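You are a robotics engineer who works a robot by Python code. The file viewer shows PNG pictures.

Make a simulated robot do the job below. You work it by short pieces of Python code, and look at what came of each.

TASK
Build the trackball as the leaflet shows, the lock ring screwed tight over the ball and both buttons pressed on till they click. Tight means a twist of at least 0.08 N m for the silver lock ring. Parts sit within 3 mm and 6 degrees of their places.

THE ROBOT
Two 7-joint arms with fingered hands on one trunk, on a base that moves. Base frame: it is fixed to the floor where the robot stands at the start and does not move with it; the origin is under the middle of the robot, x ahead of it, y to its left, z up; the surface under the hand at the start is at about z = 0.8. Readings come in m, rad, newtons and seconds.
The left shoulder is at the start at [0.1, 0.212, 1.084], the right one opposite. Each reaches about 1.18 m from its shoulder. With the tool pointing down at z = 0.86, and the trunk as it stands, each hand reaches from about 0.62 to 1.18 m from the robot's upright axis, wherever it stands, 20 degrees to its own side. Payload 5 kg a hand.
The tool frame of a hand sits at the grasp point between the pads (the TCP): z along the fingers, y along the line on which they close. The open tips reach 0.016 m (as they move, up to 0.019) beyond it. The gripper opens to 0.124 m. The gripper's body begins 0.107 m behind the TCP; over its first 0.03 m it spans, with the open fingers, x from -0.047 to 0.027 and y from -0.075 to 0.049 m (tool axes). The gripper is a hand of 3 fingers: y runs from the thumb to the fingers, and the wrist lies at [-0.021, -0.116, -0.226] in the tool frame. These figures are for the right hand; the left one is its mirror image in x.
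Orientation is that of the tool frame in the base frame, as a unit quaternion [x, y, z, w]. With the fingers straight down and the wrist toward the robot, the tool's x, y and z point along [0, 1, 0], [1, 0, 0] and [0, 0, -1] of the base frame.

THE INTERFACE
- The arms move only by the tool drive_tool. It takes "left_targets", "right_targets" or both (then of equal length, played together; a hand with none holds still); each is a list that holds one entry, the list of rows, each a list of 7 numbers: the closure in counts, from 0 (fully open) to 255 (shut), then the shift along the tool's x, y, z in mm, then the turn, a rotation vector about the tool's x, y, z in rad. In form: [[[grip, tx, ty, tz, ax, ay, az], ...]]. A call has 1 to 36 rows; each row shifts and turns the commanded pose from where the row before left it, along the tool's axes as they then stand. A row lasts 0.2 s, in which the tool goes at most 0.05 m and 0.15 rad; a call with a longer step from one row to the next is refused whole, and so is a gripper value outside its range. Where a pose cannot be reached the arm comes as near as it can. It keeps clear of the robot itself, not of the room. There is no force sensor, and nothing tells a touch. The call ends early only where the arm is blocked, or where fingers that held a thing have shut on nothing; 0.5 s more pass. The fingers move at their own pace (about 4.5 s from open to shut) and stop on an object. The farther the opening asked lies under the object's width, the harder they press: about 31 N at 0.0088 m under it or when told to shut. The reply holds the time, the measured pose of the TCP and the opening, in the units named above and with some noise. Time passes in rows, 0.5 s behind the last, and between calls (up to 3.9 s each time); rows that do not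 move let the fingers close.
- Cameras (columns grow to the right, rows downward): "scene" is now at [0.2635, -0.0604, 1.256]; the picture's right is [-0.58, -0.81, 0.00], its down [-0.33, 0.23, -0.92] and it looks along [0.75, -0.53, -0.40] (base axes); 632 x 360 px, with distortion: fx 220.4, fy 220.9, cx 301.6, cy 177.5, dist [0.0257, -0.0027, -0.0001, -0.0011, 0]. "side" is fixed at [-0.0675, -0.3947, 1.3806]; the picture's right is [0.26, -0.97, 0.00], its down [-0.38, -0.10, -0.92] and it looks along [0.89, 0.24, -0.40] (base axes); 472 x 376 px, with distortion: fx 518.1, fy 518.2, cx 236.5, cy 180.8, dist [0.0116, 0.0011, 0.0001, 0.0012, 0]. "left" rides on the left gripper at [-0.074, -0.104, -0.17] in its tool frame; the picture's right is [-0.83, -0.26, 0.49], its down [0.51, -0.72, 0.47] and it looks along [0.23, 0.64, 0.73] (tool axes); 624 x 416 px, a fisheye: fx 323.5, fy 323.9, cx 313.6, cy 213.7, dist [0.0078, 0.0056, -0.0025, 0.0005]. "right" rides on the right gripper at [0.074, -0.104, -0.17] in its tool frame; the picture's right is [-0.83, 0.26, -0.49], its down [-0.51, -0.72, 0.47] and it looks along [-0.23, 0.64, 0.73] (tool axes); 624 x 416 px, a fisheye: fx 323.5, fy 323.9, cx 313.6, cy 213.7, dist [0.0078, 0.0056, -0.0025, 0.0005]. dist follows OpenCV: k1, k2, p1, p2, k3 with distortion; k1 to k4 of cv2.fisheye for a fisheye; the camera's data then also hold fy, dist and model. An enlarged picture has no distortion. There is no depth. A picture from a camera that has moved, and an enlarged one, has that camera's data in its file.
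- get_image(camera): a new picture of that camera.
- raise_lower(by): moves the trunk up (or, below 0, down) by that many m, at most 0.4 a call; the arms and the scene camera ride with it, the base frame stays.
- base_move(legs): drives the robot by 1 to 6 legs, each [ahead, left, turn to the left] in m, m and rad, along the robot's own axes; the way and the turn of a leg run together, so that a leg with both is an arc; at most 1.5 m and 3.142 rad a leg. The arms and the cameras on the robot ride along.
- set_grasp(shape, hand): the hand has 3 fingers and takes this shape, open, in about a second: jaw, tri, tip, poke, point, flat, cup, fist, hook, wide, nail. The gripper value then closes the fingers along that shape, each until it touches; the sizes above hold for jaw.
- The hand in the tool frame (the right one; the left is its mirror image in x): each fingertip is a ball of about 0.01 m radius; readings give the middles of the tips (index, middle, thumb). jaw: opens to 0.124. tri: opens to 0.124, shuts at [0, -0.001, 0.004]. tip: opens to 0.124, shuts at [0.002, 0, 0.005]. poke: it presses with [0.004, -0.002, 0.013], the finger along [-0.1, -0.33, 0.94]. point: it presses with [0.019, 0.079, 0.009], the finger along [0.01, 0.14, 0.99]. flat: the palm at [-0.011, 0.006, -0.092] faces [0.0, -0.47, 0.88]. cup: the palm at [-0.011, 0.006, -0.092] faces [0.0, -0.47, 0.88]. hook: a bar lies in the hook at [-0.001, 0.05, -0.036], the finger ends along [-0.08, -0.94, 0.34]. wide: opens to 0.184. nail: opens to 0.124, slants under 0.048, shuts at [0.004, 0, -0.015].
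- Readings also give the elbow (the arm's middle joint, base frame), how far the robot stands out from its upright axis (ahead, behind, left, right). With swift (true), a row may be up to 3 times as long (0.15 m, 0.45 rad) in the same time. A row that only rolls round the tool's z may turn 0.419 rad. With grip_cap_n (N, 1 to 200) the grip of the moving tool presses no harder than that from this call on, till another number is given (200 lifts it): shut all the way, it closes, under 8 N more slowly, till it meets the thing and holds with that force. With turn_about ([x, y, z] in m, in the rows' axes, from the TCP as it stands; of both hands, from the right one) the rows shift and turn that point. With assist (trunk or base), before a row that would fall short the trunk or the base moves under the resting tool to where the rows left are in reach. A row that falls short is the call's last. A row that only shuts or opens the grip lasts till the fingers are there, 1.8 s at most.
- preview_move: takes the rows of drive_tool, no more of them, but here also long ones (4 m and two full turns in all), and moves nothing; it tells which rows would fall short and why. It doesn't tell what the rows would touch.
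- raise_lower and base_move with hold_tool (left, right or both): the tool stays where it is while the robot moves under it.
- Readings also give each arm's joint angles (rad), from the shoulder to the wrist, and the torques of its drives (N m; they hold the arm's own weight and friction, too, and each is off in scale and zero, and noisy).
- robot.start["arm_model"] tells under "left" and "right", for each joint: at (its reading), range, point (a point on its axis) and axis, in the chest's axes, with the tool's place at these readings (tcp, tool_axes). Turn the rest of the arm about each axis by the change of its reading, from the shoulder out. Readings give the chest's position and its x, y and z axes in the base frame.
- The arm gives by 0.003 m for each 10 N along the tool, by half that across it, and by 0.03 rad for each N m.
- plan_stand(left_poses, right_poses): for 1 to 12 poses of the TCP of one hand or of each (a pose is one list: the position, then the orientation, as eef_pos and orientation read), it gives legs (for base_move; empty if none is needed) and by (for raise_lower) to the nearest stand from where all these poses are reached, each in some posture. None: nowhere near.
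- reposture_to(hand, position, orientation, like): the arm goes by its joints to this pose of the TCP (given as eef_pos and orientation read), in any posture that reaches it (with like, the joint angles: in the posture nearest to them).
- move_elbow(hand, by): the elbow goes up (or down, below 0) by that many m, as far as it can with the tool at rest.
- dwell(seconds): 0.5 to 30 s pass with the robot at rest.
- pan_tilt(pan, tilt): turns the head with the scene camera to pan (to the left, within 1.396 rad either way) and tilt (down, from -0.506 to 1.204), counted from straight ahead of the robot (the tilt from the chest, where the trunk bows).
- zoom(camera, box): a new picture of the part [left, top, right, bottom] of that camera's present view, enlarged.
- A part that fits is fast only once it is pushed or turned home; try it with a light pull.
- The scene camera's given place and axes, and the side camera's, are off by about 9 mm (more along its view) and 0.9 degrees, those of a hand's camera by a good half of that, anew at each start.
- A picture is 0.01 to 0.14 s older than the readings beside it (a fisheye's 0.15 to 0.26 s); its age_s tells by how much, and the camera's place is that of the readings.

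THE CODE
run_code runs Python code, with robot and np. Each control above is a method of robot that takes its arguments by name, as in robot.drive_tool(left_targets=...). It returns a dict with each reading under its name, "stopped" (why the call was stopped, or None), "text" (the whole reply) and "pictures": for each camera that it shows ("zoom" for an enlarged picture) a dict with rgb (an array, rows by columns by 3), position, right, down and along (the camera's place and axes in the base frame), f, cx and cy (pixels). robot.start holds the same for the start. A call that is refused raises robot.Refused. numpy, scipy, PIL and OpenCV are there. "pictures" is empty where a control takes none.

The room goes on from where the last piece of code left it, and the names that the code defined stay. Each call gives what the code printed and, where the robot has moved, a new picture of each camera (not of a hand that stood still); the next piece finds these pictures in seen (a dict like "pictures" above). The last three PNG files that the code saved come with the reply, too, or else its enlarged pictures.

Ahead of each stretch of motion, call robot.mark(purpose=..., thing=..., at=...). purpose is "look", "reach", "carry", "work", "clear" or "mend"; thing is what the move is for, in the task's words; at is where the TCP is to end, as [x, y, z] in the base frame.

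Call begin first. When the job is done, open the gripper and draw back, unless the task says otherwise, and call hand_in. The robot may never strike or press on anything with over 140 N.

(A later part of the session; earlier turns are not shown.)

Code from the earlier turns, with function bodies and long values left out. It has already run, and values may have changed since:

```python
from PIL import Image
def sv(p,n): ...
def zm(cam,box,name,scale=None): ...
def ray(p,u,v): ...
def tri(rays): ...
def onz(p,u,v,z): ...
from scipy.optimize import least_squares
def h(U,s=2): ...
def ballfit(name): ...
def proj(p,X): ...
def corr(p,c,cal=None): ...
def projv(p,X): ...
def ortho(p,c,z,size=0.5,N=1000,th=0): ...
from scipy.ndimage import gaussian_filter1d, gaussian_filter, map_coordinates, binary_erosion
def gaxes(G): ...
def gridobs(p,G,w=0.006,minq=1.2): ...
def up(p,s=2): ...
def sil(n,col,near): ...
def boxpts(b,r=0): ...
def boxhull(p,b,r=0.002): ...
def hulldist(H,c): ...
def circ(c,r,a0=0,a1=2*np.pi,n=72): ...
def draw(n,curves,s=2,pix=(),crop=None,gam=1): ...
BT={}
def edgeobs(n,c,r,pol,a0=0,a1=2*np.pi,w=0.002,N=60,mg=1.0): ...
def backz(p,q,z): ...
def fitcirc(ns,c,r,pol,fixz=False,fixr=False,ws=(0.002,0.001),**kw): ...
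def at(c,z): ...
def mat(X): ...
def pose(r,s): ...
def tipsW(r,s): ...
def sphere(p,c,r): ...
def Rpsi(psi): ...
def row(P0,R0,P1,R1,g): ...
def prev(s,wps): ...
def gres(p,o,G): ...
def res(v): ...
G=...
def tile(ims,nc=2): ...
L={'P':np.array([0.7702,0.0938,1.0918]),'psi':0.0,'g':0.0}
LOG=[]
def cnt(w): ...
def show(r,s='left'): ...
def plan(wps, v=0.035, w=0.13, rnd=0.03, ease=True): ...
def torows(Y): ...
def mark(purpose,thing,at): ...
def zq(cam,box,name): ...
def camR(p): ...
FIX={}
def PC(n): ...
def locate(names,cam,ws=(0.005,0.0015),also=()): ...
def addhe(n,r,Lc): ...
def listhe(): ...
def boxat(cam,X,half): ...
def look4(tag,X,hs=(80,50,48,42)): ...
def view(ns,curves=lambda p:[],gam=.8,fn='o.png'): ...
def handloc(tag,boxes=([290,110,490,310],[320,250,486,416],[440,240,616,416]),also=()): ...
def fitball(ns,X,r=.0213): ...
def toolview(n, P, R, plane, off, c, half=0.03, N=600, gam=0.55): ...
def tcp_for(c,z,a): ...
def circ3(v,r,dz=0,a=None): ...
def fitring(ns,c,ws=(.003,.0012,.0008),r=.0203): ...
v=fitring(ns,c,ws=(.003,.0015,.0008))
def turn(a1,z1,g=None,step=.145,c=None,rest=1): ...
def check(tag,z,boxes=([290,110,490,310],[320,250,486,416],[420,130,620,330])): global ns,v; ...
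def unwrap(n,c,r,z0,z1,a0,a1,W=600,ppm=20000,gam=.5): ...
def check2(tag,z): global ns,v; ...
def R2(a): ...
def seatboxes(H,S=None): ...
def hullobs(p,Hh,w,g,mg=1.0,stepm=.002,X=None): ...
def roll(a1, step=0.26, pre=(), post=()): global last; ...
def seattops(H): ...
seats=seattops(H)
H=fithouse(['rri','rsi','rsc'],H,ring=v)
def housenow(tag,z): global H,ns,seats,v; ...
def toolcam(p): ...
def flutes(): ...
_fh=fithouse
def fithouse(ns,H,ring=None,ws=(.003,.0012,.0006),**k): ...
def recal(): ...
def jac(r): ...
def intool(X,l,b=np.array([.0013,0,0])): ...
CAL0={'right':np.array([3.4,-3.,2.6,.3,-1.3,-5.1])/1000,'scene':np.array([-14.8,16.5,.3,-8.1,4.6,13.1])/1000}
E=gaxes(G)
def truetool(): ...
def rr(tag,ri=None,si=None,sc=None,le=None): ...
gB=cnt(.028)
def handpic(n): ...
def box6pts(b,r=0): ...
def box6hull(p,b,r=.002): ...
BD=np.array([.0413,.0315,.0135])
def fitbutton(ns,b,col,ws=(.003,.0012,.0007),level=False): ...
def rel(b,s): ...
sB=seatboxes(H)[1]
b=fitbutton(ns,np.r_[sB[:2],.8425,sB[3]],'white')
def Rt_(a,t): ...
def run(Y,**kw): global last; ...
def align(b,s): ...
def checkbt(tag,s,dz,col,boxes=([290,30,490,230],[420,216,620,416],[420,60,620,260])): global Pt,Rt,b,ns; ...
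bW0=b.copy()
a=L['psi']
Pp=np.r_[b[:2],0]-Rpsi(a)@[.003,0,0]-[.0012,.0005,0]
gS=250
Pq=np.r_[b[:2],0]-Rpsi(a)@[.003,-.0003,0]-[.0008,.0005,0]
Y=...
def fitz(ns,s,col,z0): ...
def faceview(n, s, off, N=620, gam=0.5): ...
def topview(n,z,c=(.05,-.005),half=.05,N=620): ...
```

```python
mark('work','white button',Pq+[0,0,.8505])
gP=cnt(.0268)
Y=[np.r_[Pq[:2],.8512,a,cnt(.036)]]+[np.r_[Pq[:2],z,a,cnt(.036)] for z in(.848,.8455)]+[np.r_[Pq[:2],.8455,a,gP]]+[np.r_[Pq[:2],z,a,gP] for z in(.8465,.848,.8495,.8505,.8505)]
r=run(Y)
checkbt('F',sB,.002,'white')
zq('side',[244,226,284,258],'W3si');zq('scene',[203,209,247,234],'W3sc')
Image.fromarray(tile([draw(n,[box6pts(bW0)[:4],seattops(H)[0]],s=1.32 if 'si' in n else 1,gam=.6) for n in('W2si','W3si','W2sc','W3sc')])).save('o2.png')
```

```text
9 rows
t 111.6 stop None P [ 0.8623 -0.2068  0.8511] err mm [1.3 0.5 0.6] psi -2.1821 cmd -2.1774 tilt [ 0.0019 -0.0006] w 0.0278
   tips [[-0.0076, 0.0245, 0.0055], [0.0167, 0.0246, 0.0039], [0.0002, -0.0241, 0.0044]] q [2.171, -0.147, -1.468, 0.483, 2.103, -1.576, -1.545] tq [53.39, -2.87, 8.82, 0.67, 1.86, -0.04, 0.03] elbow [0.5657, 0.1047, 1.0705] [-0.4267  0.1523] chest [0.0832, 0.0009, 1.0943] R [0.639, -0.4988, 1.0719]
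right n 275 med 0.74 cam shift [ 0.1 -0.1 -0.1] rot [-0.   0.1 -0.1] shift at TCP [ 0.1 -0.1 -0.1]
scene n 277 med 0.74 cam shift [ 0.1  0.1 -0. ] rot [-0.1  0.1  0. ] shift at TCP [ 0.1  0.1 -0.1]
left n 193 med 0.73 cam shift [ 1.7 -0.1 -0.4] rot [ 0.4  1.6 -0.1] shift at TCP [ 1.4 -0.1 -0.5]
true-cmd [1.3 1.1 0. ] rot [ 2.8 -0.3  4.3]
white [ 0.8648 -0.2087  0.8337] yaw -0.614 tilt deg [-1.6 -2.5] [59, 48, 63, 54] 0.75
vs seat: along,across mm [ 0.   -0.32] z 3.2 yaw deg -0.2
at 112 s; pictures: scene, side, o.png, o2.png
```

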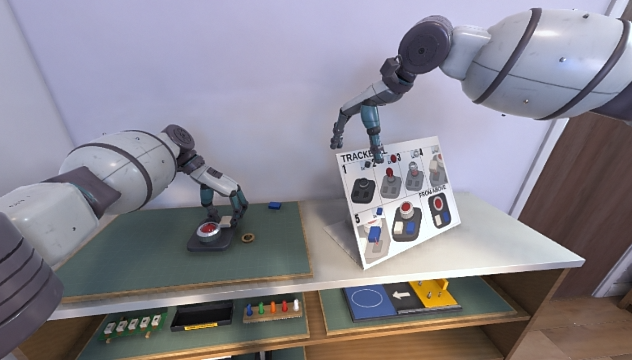

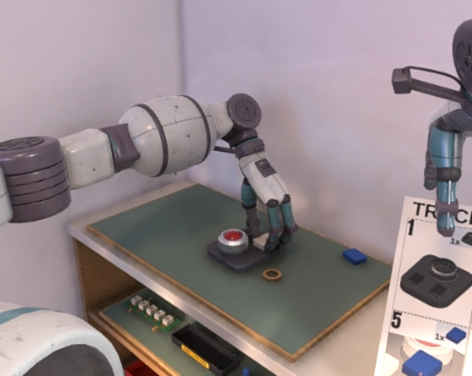

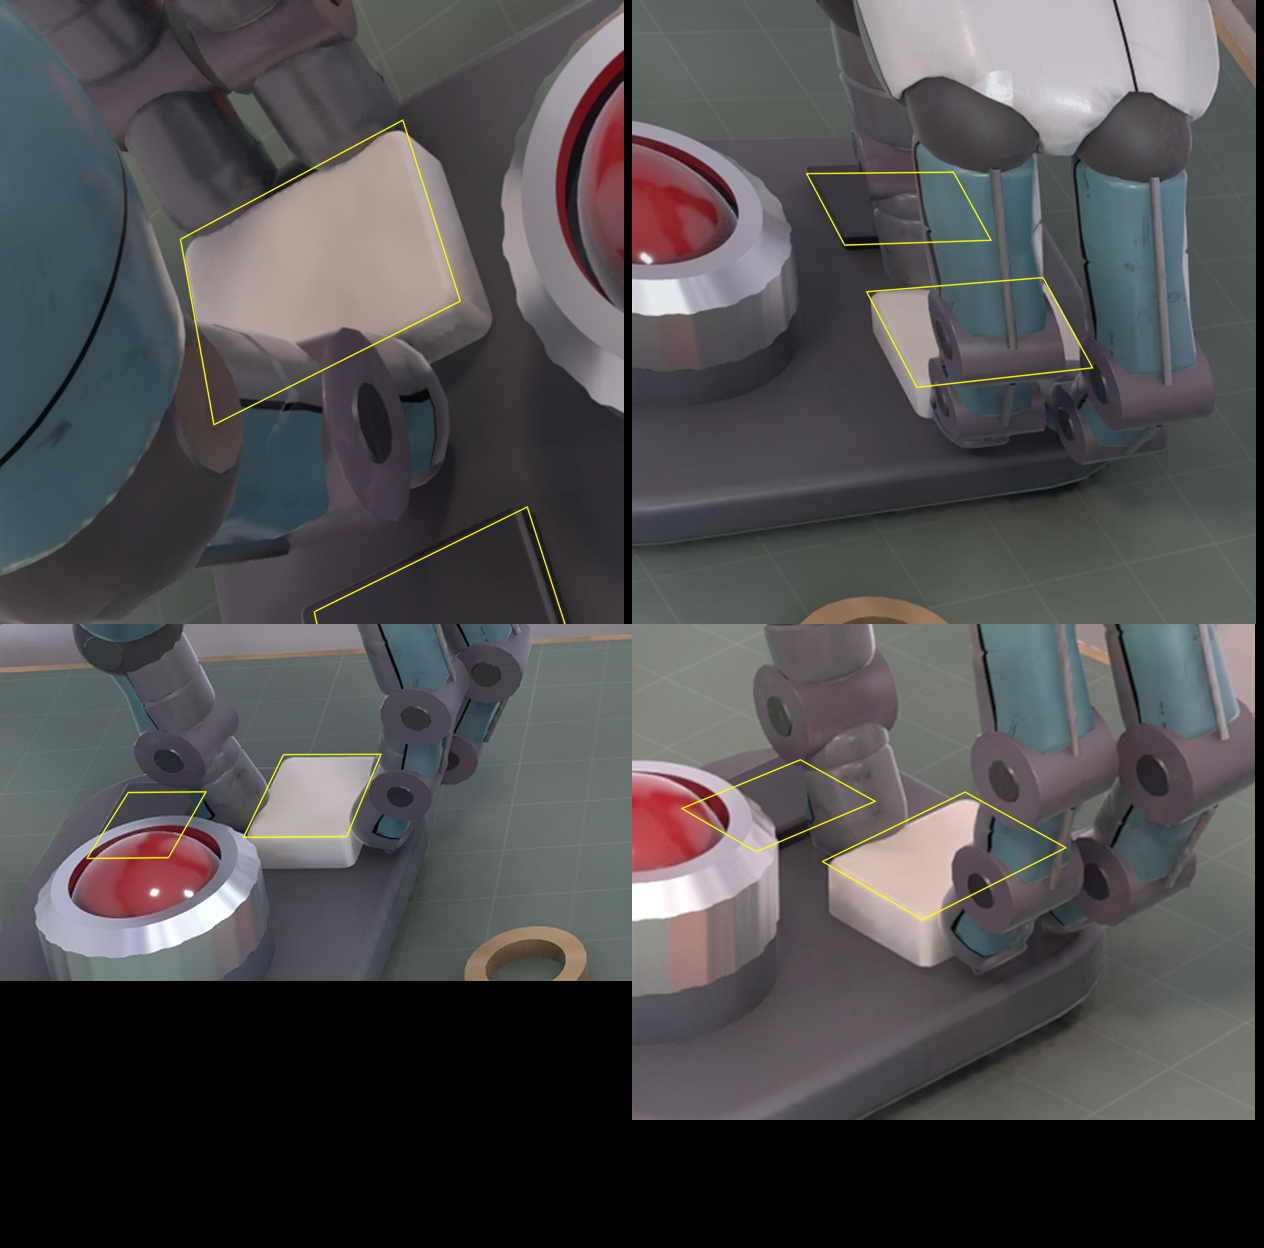

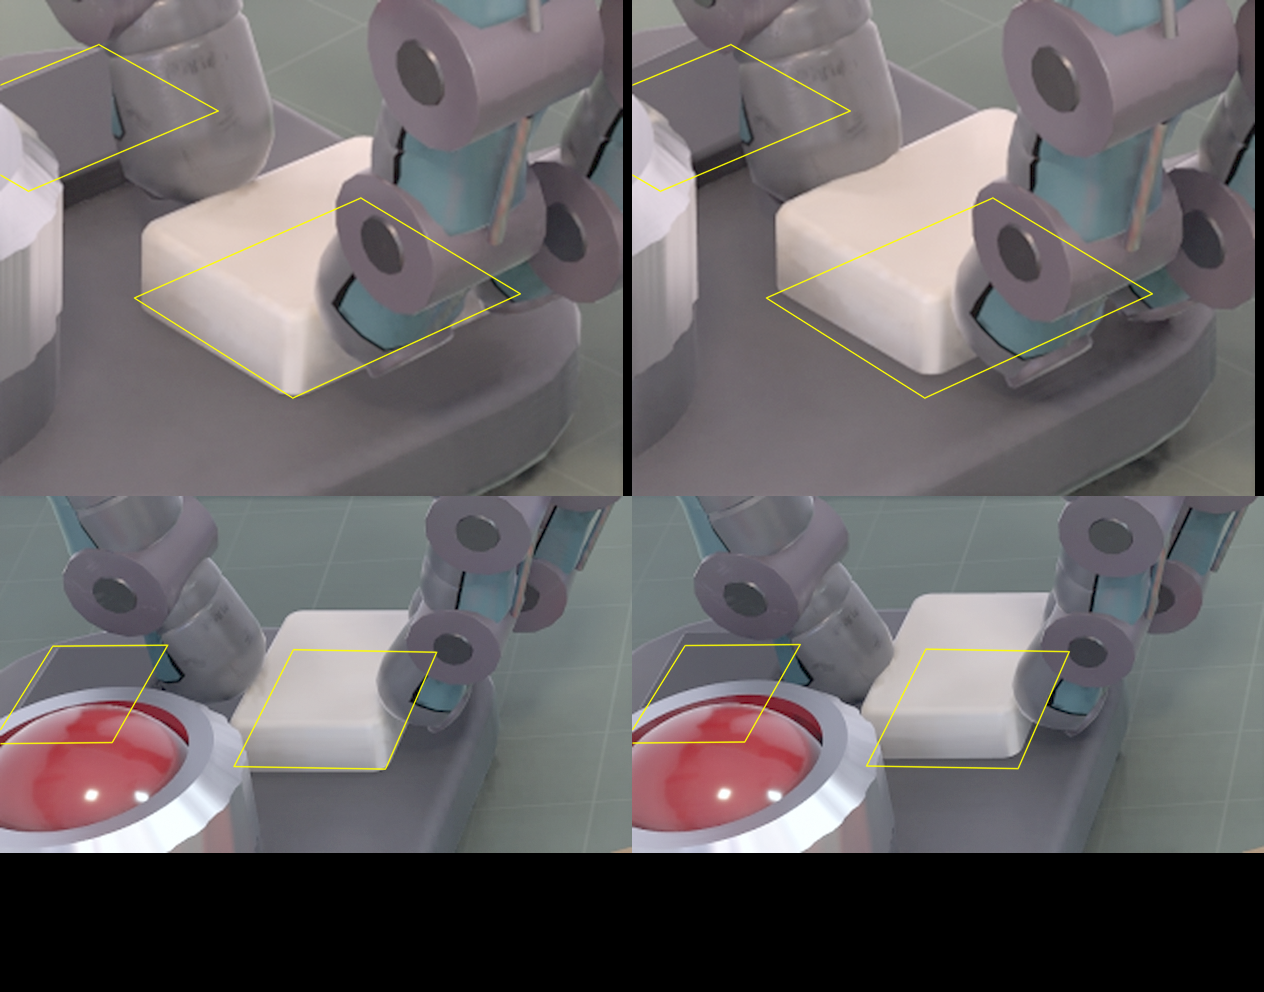

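```python
lq=[x for x,r in LOG if abs(r['clock']-42.1)<.05][0];FIX['qsc']=CAL0['scene']
X,e=tri([ray(PC('qsc'),62,733-624),ray(PC('qsi'),(724-632)/1.32,(661-624)/1.32)]);print('mid PIP at 73',intool(X,lq),e)
mark('clear','white button',Pq+[0,0,.875])
Y=[np.r_[Pq[:2],.8485,a,gP],np.r_[Pq[:2],.8465,a,gP],np.r_[Pq[:2],.846,a,gP],np.r_[Pq[:2],.846,a,cnt(.038)],np.r_[Pq[:2],.852,a,cnt(.040)],np.r_[Pq[:2],.865,a,cnt(.044)],np.r_[Pq[:2]+[.001,-.003],.875,a+.04,cnt(.049)]]
r=run(Y)
pb=BT['blue'][3]-np.pi/2
Pb=np.r_[BT['blue'][:2],.8275]-Rpsi(pb)@[.003,.0172,0]-np.array([.0012,.0003,0])
mark('reach','blue button',Pb)
Y=plan([(Pb-E[0]*.012+[0,0,.045],pb,cnt(.072)),(Pb-E[0]*.003+[0,0,.022],pb,cnt(.072))],v=.025,rnd=.016)
r=run(np.vstack([Y,Y[-1],Y[-1]]))
recal()
ns=look4('G',BT['blue'][:3]+[0,0,.035],hs=(85,55,34,44));handloc('G',boxes=([290,190,470,370],[320,250,486,416],[420,216,620,416]),also=['Gle'])
Pt,Rt=truetool();print('button in tool',(Rt.T@(BT['blue'][:3]-Pt)*1000).round(1),mat(Pt))
view(ns,lambda p:[boxpts(BT['blue'])[4:]])
```

```text
mid PIP at 73 [ 23.8  70.7 -41. ] [0.9, 0.9]
7 rows
t 114.3 stop None P [ 0.8624 -0.2098  0.8764] err mm [0.4 0.5 1.4] psi -2.1447 cmd -2.1374 tilt [ 0.0019 -0.0006] w 0.0484
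   tips [[-0.0081, 0.0334, 0.0055], [0.0158, 0.0343, 0.0049], [0.0004, -0.0351, 0.0039]] q [2.194, -0.134, -1.442, 0.517, 2.093, -1.571, -1.48] tq [51.06, 0.13, 8.56, 1.58, 1.4, -0.02, 0.05] elbow [0.5687, 0.1127, 1.083] [-0.4281  0.1607] chest [0.0828, 0.0011, 1.0943] R [0.6387, -0.4987, 1.072]
16 rows
t 117.8 stop None P [ 0.8709 -0.379   0.8517] err mm [0.8 0.1 2.2] psi -0.8235 cmd -0.8136 tilt [-0.0007  0.0019] w 0.0698
   tips [[-0.0087, 0.044, 0.005], [0.0159, 0.0448, 0.0052], [-0.0004, -0.0464, 0.0045]] q [2.213, -0.18, -1.609, 0.888, 1.419, -0.922, 0.309] tq [47.87, 0.75, 12.38, -1.1, -0.16, 1.26, 0.13] elbow [0.5634, 0.0885, 1.0858] [-0.4206  0.1371] chest [0.0835, -0.0007, 1.0966] R [0.6387, -0.499, 1.0719]
right n 240 med 0.74 cam shift [-0.4  0.3  0.3] rot [-0.5 -0.3  0. ] shift at TCP [-0.3  0.1  0.4]
scene n 236 med 0.62 cam shift [-0.2 -0.1  0.2] rot [ 0.2 -0.   0.1] shift at TCP [-0.2 -0.   0.2]
left n 86 med 0.48 cam shift [1.6 2.3 0.6] rot [ 1.2  0.7 -1.2] shift at TCP [1.5 2.4 0.5]
true-cmd [-0.3  1.5  2.2] rot [ 2.  -2.6 10.3]
button in tool [ 4.4 22.  38.7] [ 0.077 -0.115]
at 118 s; pictures: scene, left, side, o.png
```

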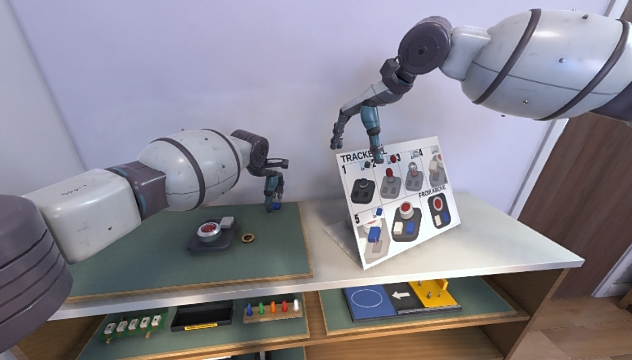

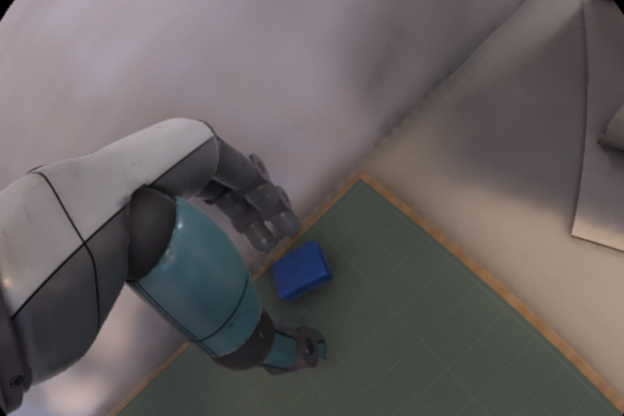

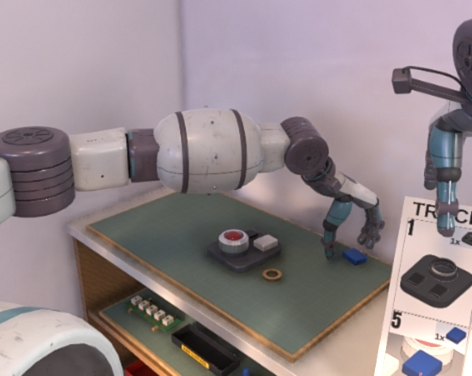

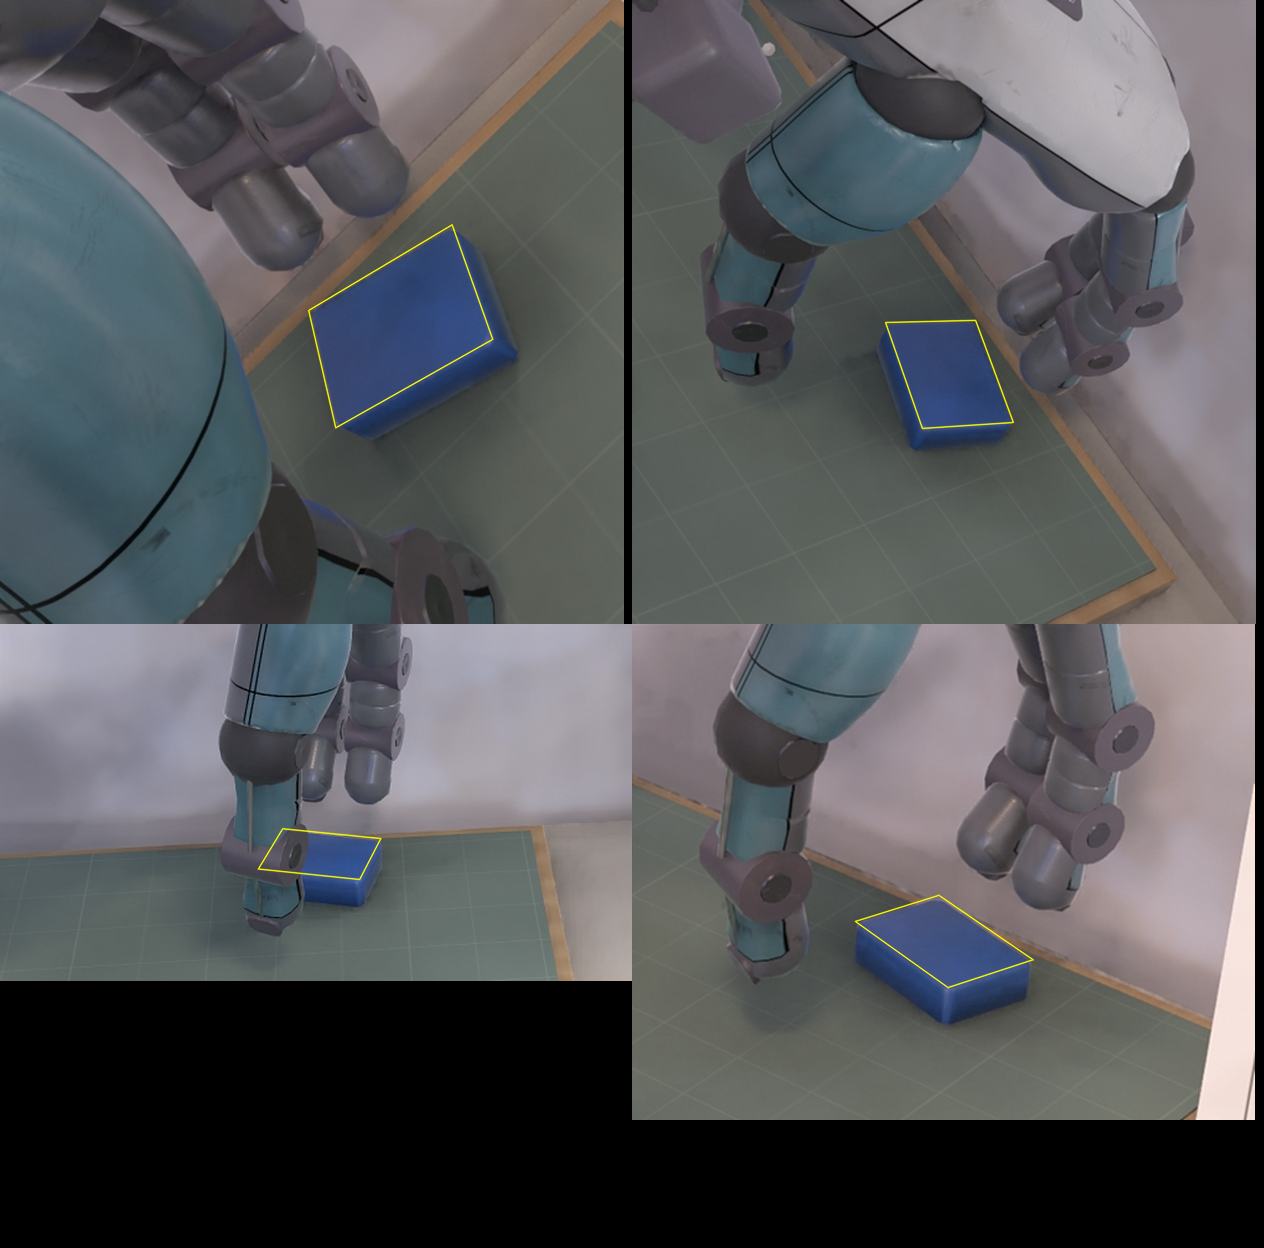

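```python
print('table edge',[mat(onz(PC('Gri'),u-632,v_,.7999)) for u,v_ in((1240,600),(1170,515))])
Pb=L['P']+Rpsi(pb)@[.0014,.0003,0];pb=pb+.008
mark('reach','blue button',np.r_[Pb[:2],.8263])
gB=cnt(.0272)
Y=[np.r_[Pb[:2],z,pb,cnt(w)] for z,w in((.848,.077),(.845,.081),(.840,.081),(.833,.081),(.829,.081),(.8272,.081))]
ws=np.linspace(.076,.036,9);Y+=[np.r_[Pb[:2],z,pb,cnt(w)] for z,w in zip(np.linspace(.8272,.8263,9),ws)]+[np.r_[Pb[:2],.8263,pb,gB]]
r=run(Y)
c=np.r_[Pb[:2],G[2]]+Rpsi(pb)@[.003,0,0]
ns=look4('H',c+[0,0,.015],hs=(70,45,30,34));handloc('H',boxes=([310,130,490,310],[320,250,486,416],[420,216,620,416]),also=['Hle'])
Pt,Rt=truetool();b=fitbutton(ns,np.r_[c,pb+np.pi/2],'blue');print('button in tool',(Rt.T@(b[:3]-Pt)*1000).round(1))
view(ns,lambda p:[box6pts(b)[4:]])
```

```text
table edge [array([ 0.162 , -0.2239]), array([ 0.159 , -0.1845])]
16 rows
t 122.9 stop None P [ 0.8717 -0.379   0.8284] err mm [ 0.3 -0.6  2.1] psi -0.8109 cmd -0.8056 tilt [ 0.0007 -0.0019] w 0.0329
   tips [[-0.0089, 0.024, 0.0044], [0.0148, 0.0262, 0.0032], [-0.0002, -0.0221, 0.0026]] q [2.185, -0.183, -1.618, 0.881, 1.389, -0.904, 0.328] tq [48.1, -0.34, 12.86, -0.43, -0.05, 1.33, 0.08] elbow [0.5607, 0.0883, 1.0735] [-0.4229  0.1356] chest [0.0835, -0.0006, 1.0966] R [0.6387, -0.4989, 1.072]
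left n 62 med 0.32 cam shift [ 1.   1.3 -0.3] rot [ 1.2  0.7 -0.9] shift at TCP [ 0.9  1.4 -0.5]
true-cmd [0.1 0.  2.1] rot [ 1.6 -0.8  4.7]
blue [ 0.8759 -0.3765  0.8138] yaw 0.682 tilt deg [ 1.5 -1. ] [55, 64, 42, 50] 0.82
button in tool [ 4.5  1.7 14.6]
at 123 s; pictures: scene, left, side, o.png
```

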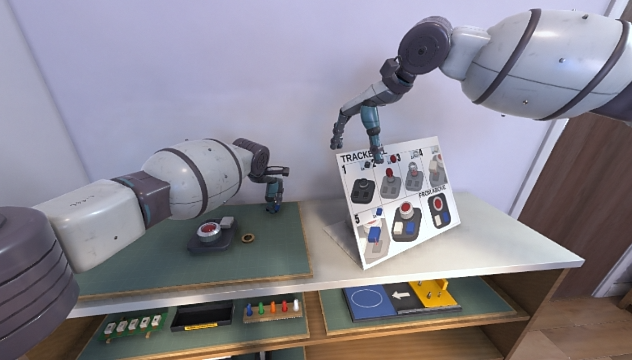

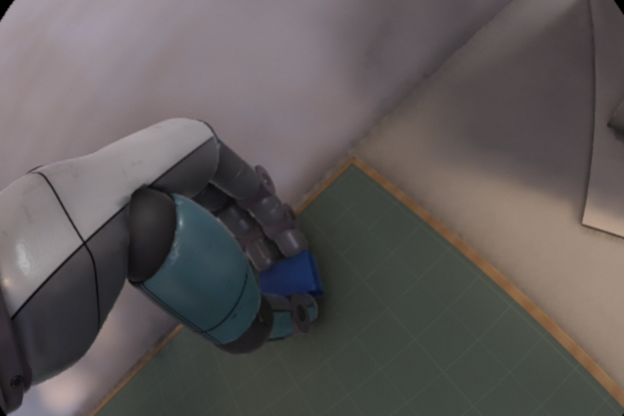

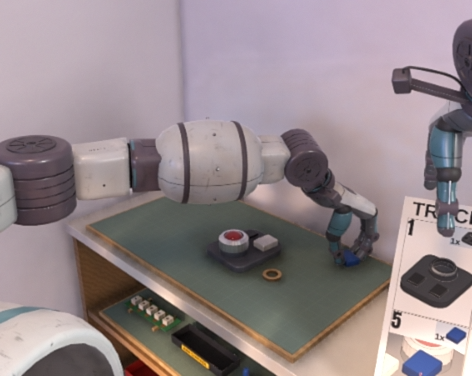

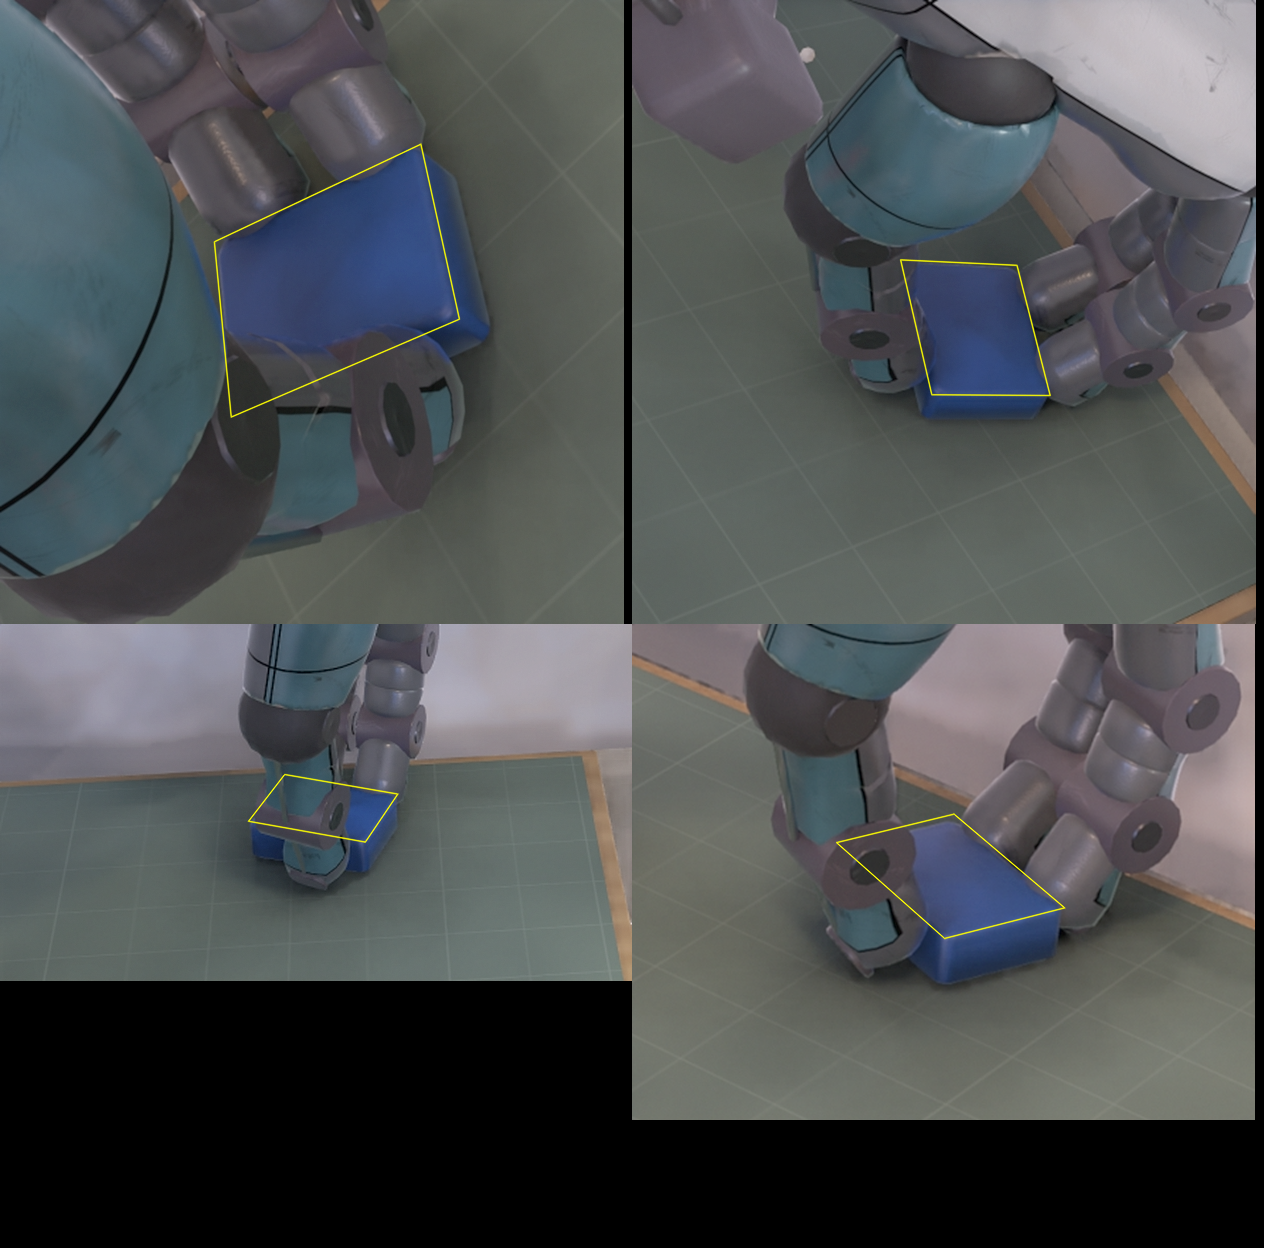

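```python
def housenow2(tag):
    global H,v,ns,seats
    ns=look4(tag,np.r_[H[:2]+R2(H[2])@[.03,0],.845],hs=(100,55,42,48))
    v=fitring(ns[1:],np.r_[H[:2],.8663],ws=(.003,.0015,.0008))
    H=_fh(ns[1:],np.r_[v[:2],H[2]],ring=v,ws=(.002,.001),which=(0,));return H
housenow2('I');sA,sB=seatboxes(H)
bw=fitbutton(ns[2:],np.r_[sB[:2],.8307,sB[3]],'white',level=True);rel(bw,sB)
pa=sA[3]+np.pi/2+.07
Ps=np.r_[sA[:2],.8309+.0155]-Rpsi(pa)@[.0042,.0012,0]-[.0003,-.0005,0]
mark('carry','blue button',Ps)
P0=L['P'].copy()
Y0=[np.r_[P0+[0,0,.004],pb,gB],np.r_[P0+[0,0,.012]-E[0]*.001,pb,gB]]
Lk=dict(L);L.update(P=Y0[-1][:3])
Y=plan([(P0-E[0]*.025+[0,0,.05],pb+.1,gB),(np.r_[Ps[:2]-E[1][:2]*.06,.89],pa-.35,gB),(np.r_[Ps[:2],.884],pa,gB),(np.r_[Ps[:2],.864],pa,gB)],v=.024,w=.14,rnd=.016);L.update(Lk)
r=run(np.vstack([Y0,Y,Y[-1],Y[-1]]))
recal();housenow2('I');sA,sB=seatboxes(H)
BX=([270,30,470,230],[380,60,580,260],[400,240,576,416])
checkbt('J',sA,.0185,'blue',boxes=BX)
```

```text
ring [ 0.8279 -0.1507  0.8665] tilt deg [ 0.  -0.2] {'Iri': 71, 'Isc': 71, 'Isi': 66} 0.84
housing [ 0.828  -0.1506 -0.6021] moved mm [2.2 4.4] deg -7.1 171 0.57 [0.0641 0.0269 0.0349 0.0251]
white [ 0.8639 -0.2096  0.8313] yaw -0.601 tilt deg [-0. -0.] [76, 76] 1.07
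vs seat: along,across mm [-1.02 -1.28] z 0.8 yaw deg 0.0
22 rows
t 127.7 stop None P [ 0.8995 -0.1664  0.8655] err mm [0.8 1.  1.5] psi 1.0323 cmd 1.0387 tilt [0. 0.] w 0.0321
   tips [[-0.0089, 0.024, 0.0044], [0.0148, 0.0262, 0.0032], [-0.0003, -0.0231, 0.0021]] q [2.246, -0.145, -1.635, 0.897, 1.065, -1.841, 2.0] tq [48.25, 0.14, 10.93, -2.24, -1.42, -0.32, 0.13] elbow [0.5675, 0.1041, 1.1012] [-0.4248  0.1526] chest [0.0829, 0.0008, 1.0947] R [0.6387, -0.4989, 1.0719]
right n 273 med 0.68 cam shift [ 0.3 -0.2 -0.2] rot [0.4 0.1 0.2] shift at TCP [ 0.3 -0.  -0.1]
scene n 267 med 0.69 cam shift [ 0.1 -0.  -0. ] rot [0.  0.1 0.1] shift at TCP [ 0.   0.  -0.1]
ring [ 0.8283 -0.1507  0.8662] tilt deg [ 0.1 -0.2] {'Iri': 72, 'Isc': 71, 'Isi': 68} 0.48
housing [ 0.8283 -0.1508 -0.6076] moved mm [2.6 4.3] deg -7.4 163 0.54 [0.0641 0.0269 0.0349 0.0251]
right n 270 med 0.69 cam shift [ 0. -0.  0.] rot [ 0.  0. -0.] shift at TCP [-0. -0.  0.]
scene n 271 med 0.71 cam shift [ 0.  -0.   0.1] rot [0.  0.1 0. ] shift at TCP [-0.  0.  0.]
left n 160 med 0.66 cam shift [-2.5 -0.8  0.8] rot [ 0.3  0.2 -1.5] shift at TCP [-2.3 -0.7  0.8]
true-cmd [ 0.  -0.   2.4] rot [-2.6 -2.8  7.6]
blue [ 0.8953 -0.1635  0.8509] yaw -0.625 tilt deg [-0.   0.5] [48, 64, 68, 60] 1.48
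vs seat: along,across mm [-1.82  0.85] z 20.4 yaw deg -1.0
at 128 s; pictures: scene, left, side, o.png
```

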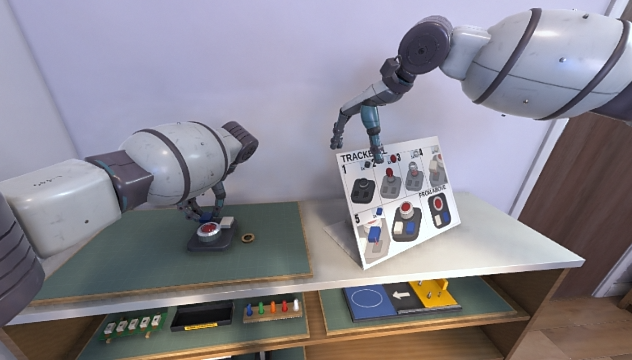

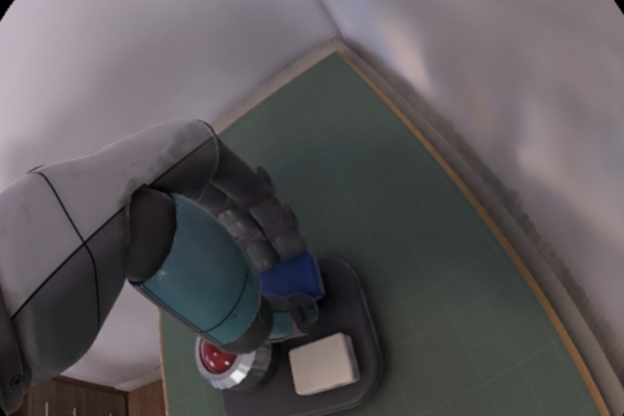

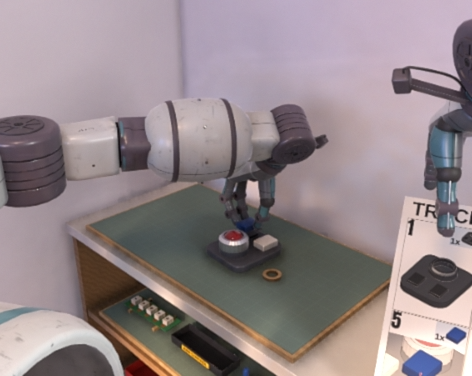

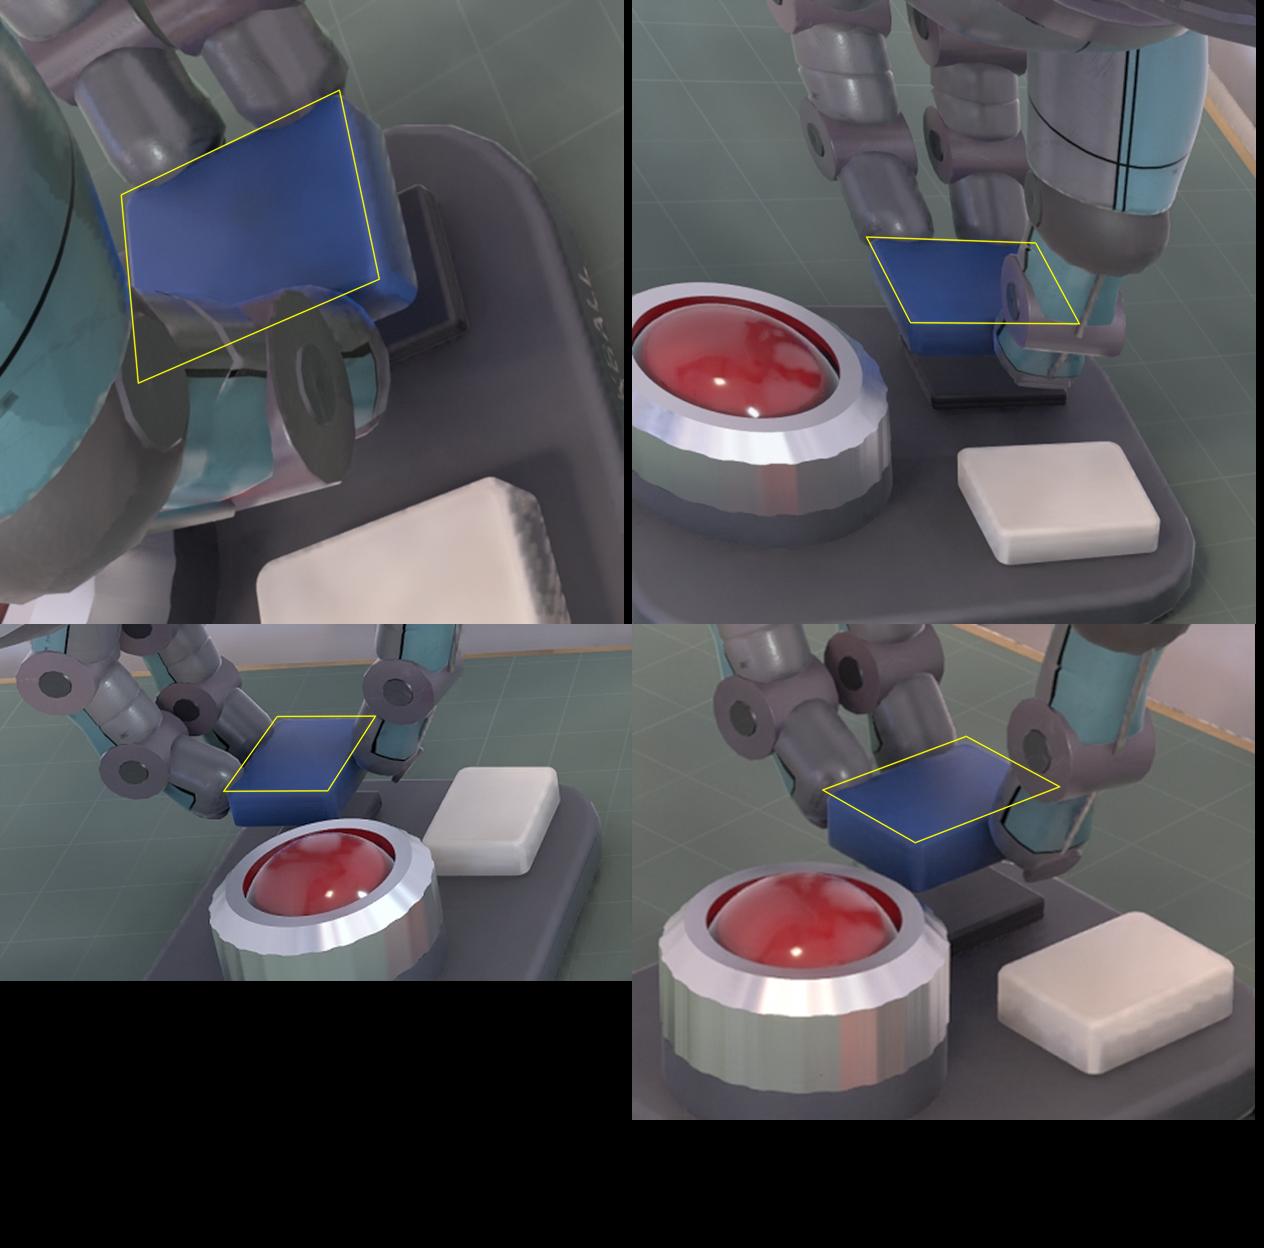

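```python
b=fitbutton(ns,b,'blue',ws=(.0015,.0008));rel(b,sA)
bw=fitbutton(ns,np.r_[sB[:2],.8307,sB[3]],'white');rel(bw,sB)
b[7:9]=0
Ph,a,t=align(b,sA);print(Ph,a,t)
mark('carry','blue button',Ph+[0,0,.003])
r=run([np.r_[Ph+[0,0,dz],a,gB,0] for dz in(.018,.013,.009,.0065,.005,.0035,.0035,.0035)])
checkbt('K',sA,.0035,'blue',boxes=BX)
```

```text
blue [ 0.8953 -0.1635  0.8508] yaw -0.627 tilt deg [0.  0.4] [49, 64, 70, 60] 1.47
vs seat: along,across mm [-1.82  0.87] z 20.3 yaw deg -1.1
white [ 0.8657 -0.2093  0.8301] yaw -0.625 tilt deg [ 0.9 -1.7] [39, 95, 74, 78] 0.52
vs seat: along,across mm [0.05 0.2 ] z -0.4 yaw deg -1.0
[ 0.8998007  -0.16907661  0.8436608 ] 1.0578679077148392 0.0
8 rows
t 129.8 stop None P [ 0.9003 -0.1677  0.8476] err mm [0.5 1.4 0.4] psi 1.0532 cmd 1.0579 tilt [0. 0.] w 0.03
   tips [[-0.0089, 0.0225, 0.0032], [0.015, 0.0259, 0.0047], [-0.002, -0.0231, 0.0029]] q [2.224, -0.159, -1.637, 0.873, 1.052, -1.836, 2.016] tq [50.51, 0.81, 10.52, -1.32, -1.25, -0.22, 0.22] elbow [0.5669, 0.1021, 1.0886] [-0.4244  0.1506] chest [0.0827, 0.001, 1.0947] R [0.6386, -0.4988, 1.0721]
right n 246 med 0.68 cam shift [ 0.1 -0.3 -0.1] rot [ 0.2  0.2 -0.1] shift at TCP [ 0.  -0.3 -0.1]
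scene n 263 med 0.69 cam shift [ 0.  -0.  -0.1] rot [-0.  -0.1 -0.1] shift at TCP [ 0.1 -0.1 -0. ]
left n 157 med 0.62 cam shift [-2.7 -0.7 -1.3] rot [ 0.5 -1.9 -2.1] shift at TCP [-2.1 -0.6 -1.3]
true-cmd [-0.3  0.1  1.4] rot [-2.3 -2.7  4.6]
blue [ 0.8963 -0.1653  0.8331] yaw -0.595 tilt deg [-1.7 -1.4] [37, 55, 33, 40] 0.78
vs seat: along,across mm [-0.03 -0.09] z 2.6 yaw deg 0.7
at 130 s; pictures: scene, left, side, o.png
```

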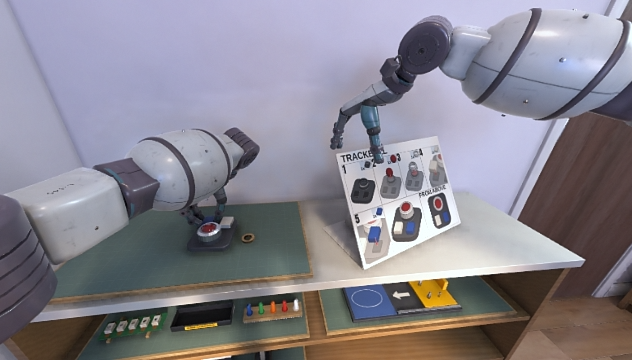

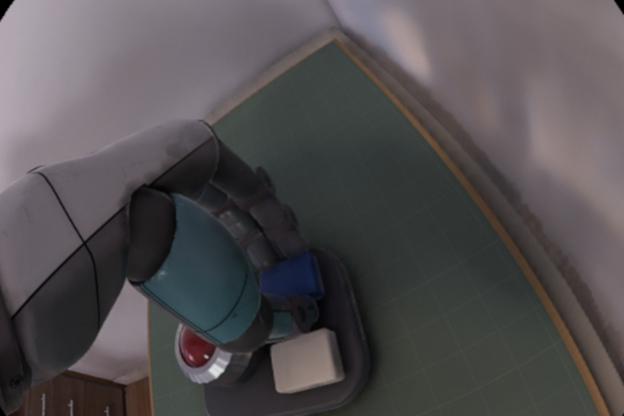

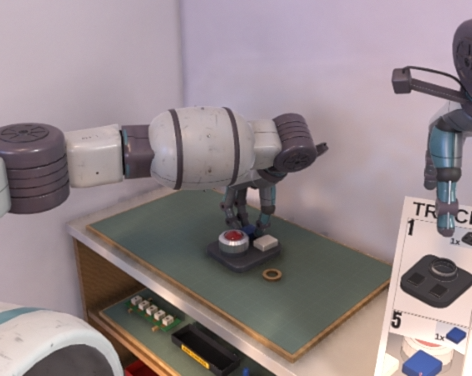

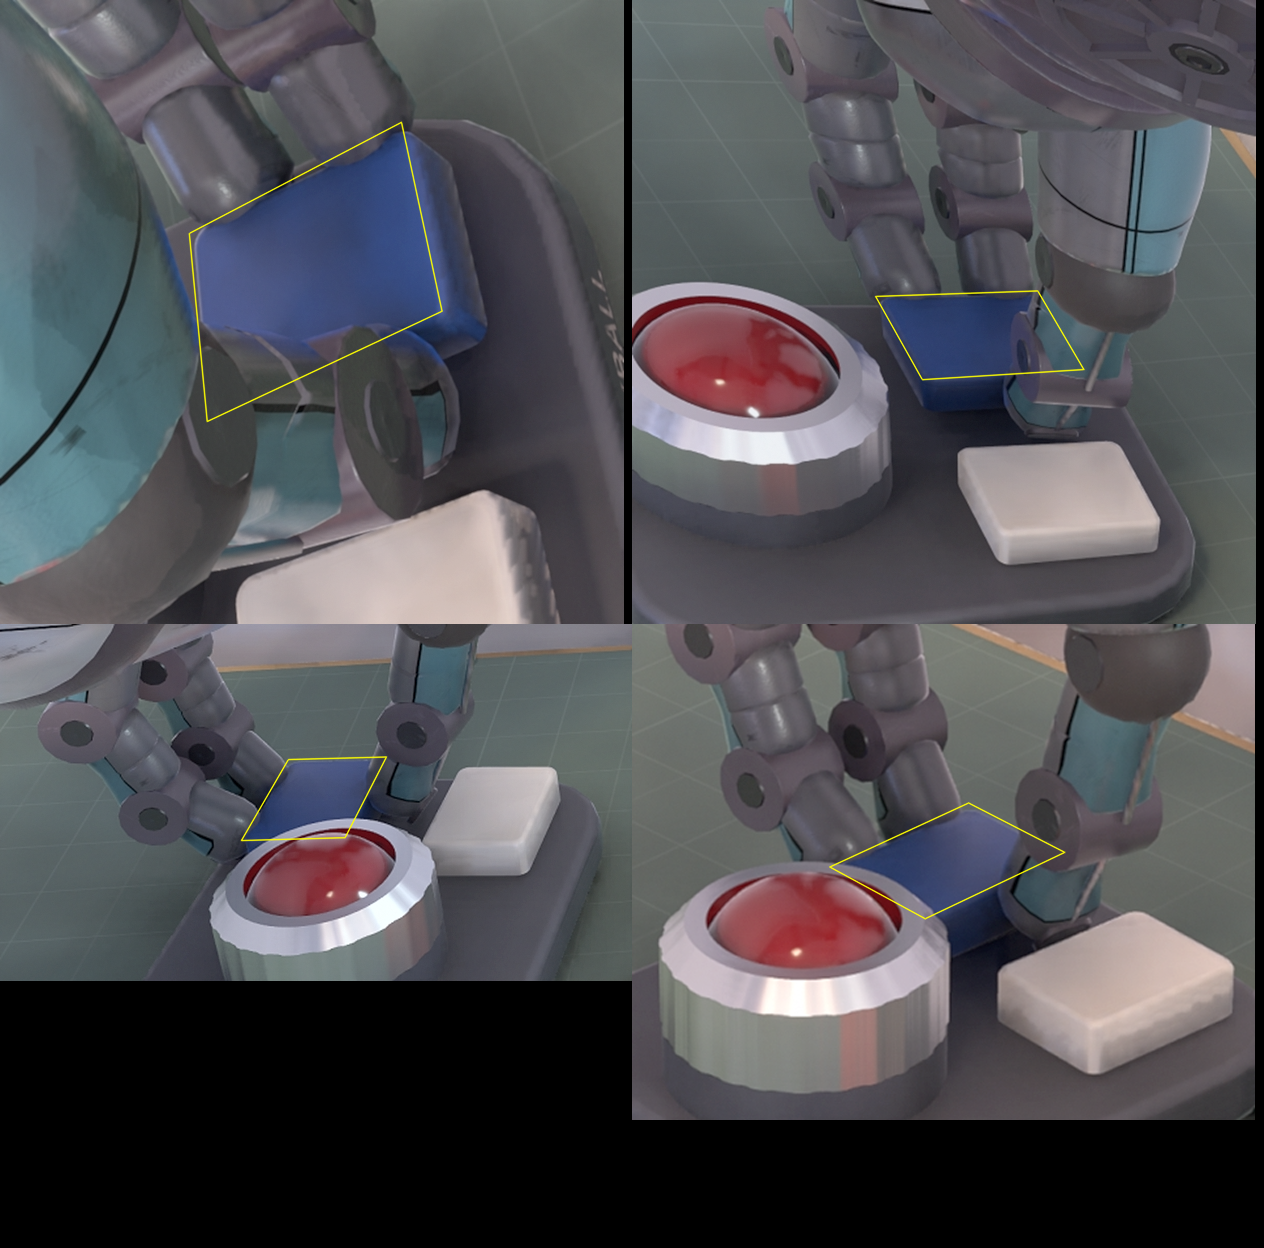

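```python
P0=L['P'].copy();dy=Rpsi(a)@[0,.0006,0]
Pp=np.r_[sA[:2],0]-Rpsi(a)@[.003,0,0]-[0,.0003,0]
mark('work','blue button',Pp+[0,0,.851])
gO=cnt(.0355)
Y=[np.r_[P0,a,gO],np.r_[P0+dy+[0,0,.004],a,gO],np.r_[P0+dy+[0,0,.013],a,gO],np.r_[P0+dy+[0,0,.019],a,gO]]
r=run(Y)
checkbt('M',sA,.0015,'blue',boxes=BX)
ok=np.linalg.norm(b[:2]-sA[:2])<.002 and b[2]-sA[2]<.0032 and np.abs(b[7:9]).max()<.08
print(ok)
if ok:
    Y=[np.r_[L['P'],a,gS]]+[np.r_[Pp[:2],z,a,gS] for z in(.864,.861,.8585,.856,.8535,.851,.8505,.8505)]
    r=run(Y);checkbt('N',sA,.0003,'blue',boxes=BX)
```

```text
4 rows
t 131.5 stop None P [ 0.9016 -0.1688  0.867 ] err mm [ 1.5 -0.2  0.8] psi 1.0532 cmd 1.0579 tilt [0. 0.] w 0.0348
   tips [[-0.009, 0.027, 0.0047], [0.0166, 0.0271, 0.0048], [0.0, -0.028, 0.0032]] q [2.243, -0.161, -1.621, 0.866, 1.054, -1.854, 2.0] tq [48.64, 0.84, 9.8, -2.28, -1.19, -0.37, 0.05] elbow [0.5672, 0.0967, 1.0978] [-0.4214  0.1461] chest [0.0829, 0.0009, 1.0947] R [0.6387, -0.4989, 1.0719]
right n 270 med 0.7 cam shift [-0.2  0.1  0.1] rot [ 0.  -0.2  0.2] shift at TCP [-0.1  0.2  0.2]
scene n 274 med 0.69 cam shift [-0.1  0.   0.1] rot [0.1 0.1 0. ] shift at TCP [-0.1  0.1  0. ]
left n 162 med 0.66 cam shift [-3.7  0.6 -0.7] rot [ 0.7 -3.9 -1.9] shift at TCP [-2.8  0.7 -0.7]
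true-cmd [-0.6 -0.2  0.9] rot [-3.2 -2.8  4.6]
blue [ 0.896  -0.1654  0.8317] yaw -0.598 tilt deg [ 0.1 -0.8] [48, 66, 47, 55] 0.53
vs seat: along,across mm [-0.14 -0.35] z 1.2 yaw deg 0.6
True
9 rows
t 135.0 stop None P [ 0.8989 -0.1667  0.8591] err mm [-0.   0.3  8.6] psi 1.0532 cmd 1.0579 tilt [ 0.0023 -0.0068] w 0.0033
   tips [[-0.0084, 0.0101, 0.0045], [0.0146, 0.0111, 0.0035], [-0.0001, -0.0111, 0.0029]] q [2.227, -0.15, -1.618, 0.885, 1.044, -1.848, 2.014] tq [38.33, 1.47, 6.96, -1.03, -0.12, -0.04, -0.11] elbow [0.567, 0.1067, 1.0947] [-0.4266  0.1546] chest [0.0815, 0.0002, 1.0949] R [0.6361, -0.498, 1.0732]
right n 265 med 0.66 cam shift [ 0.4  0.1 -2. ] rot [ 2.  -0.5  0.7] shift at TCP [ 0.4  1.2 -1.3]
scene n 271 med 0.68 cam shift [ 0. -0.  0.] rot [ 0.  0. -0.] shift at TCP [ 0. -0. -0.]
left n 163 med 0.64 cam shift [-3.   0.5  0.4] rot [ 1.8 -1.7 -2.1] shift at TCP [-2.4  0.9  0.6]
true-cmd [-0.4 -0.3  8.5] rot [ 1.  -8.   4.5]
blue [ 0.896  -0.1655  0.8306] yaw -0.579 tilt deg [1.2 0.1] [15, 59, 14, 27] 0.81
vs seat: along,across mm [-0.08 -0.45] z 0.1 yaw deg 1.6
at 135 s; pictures: scene, left, side, o.png
```

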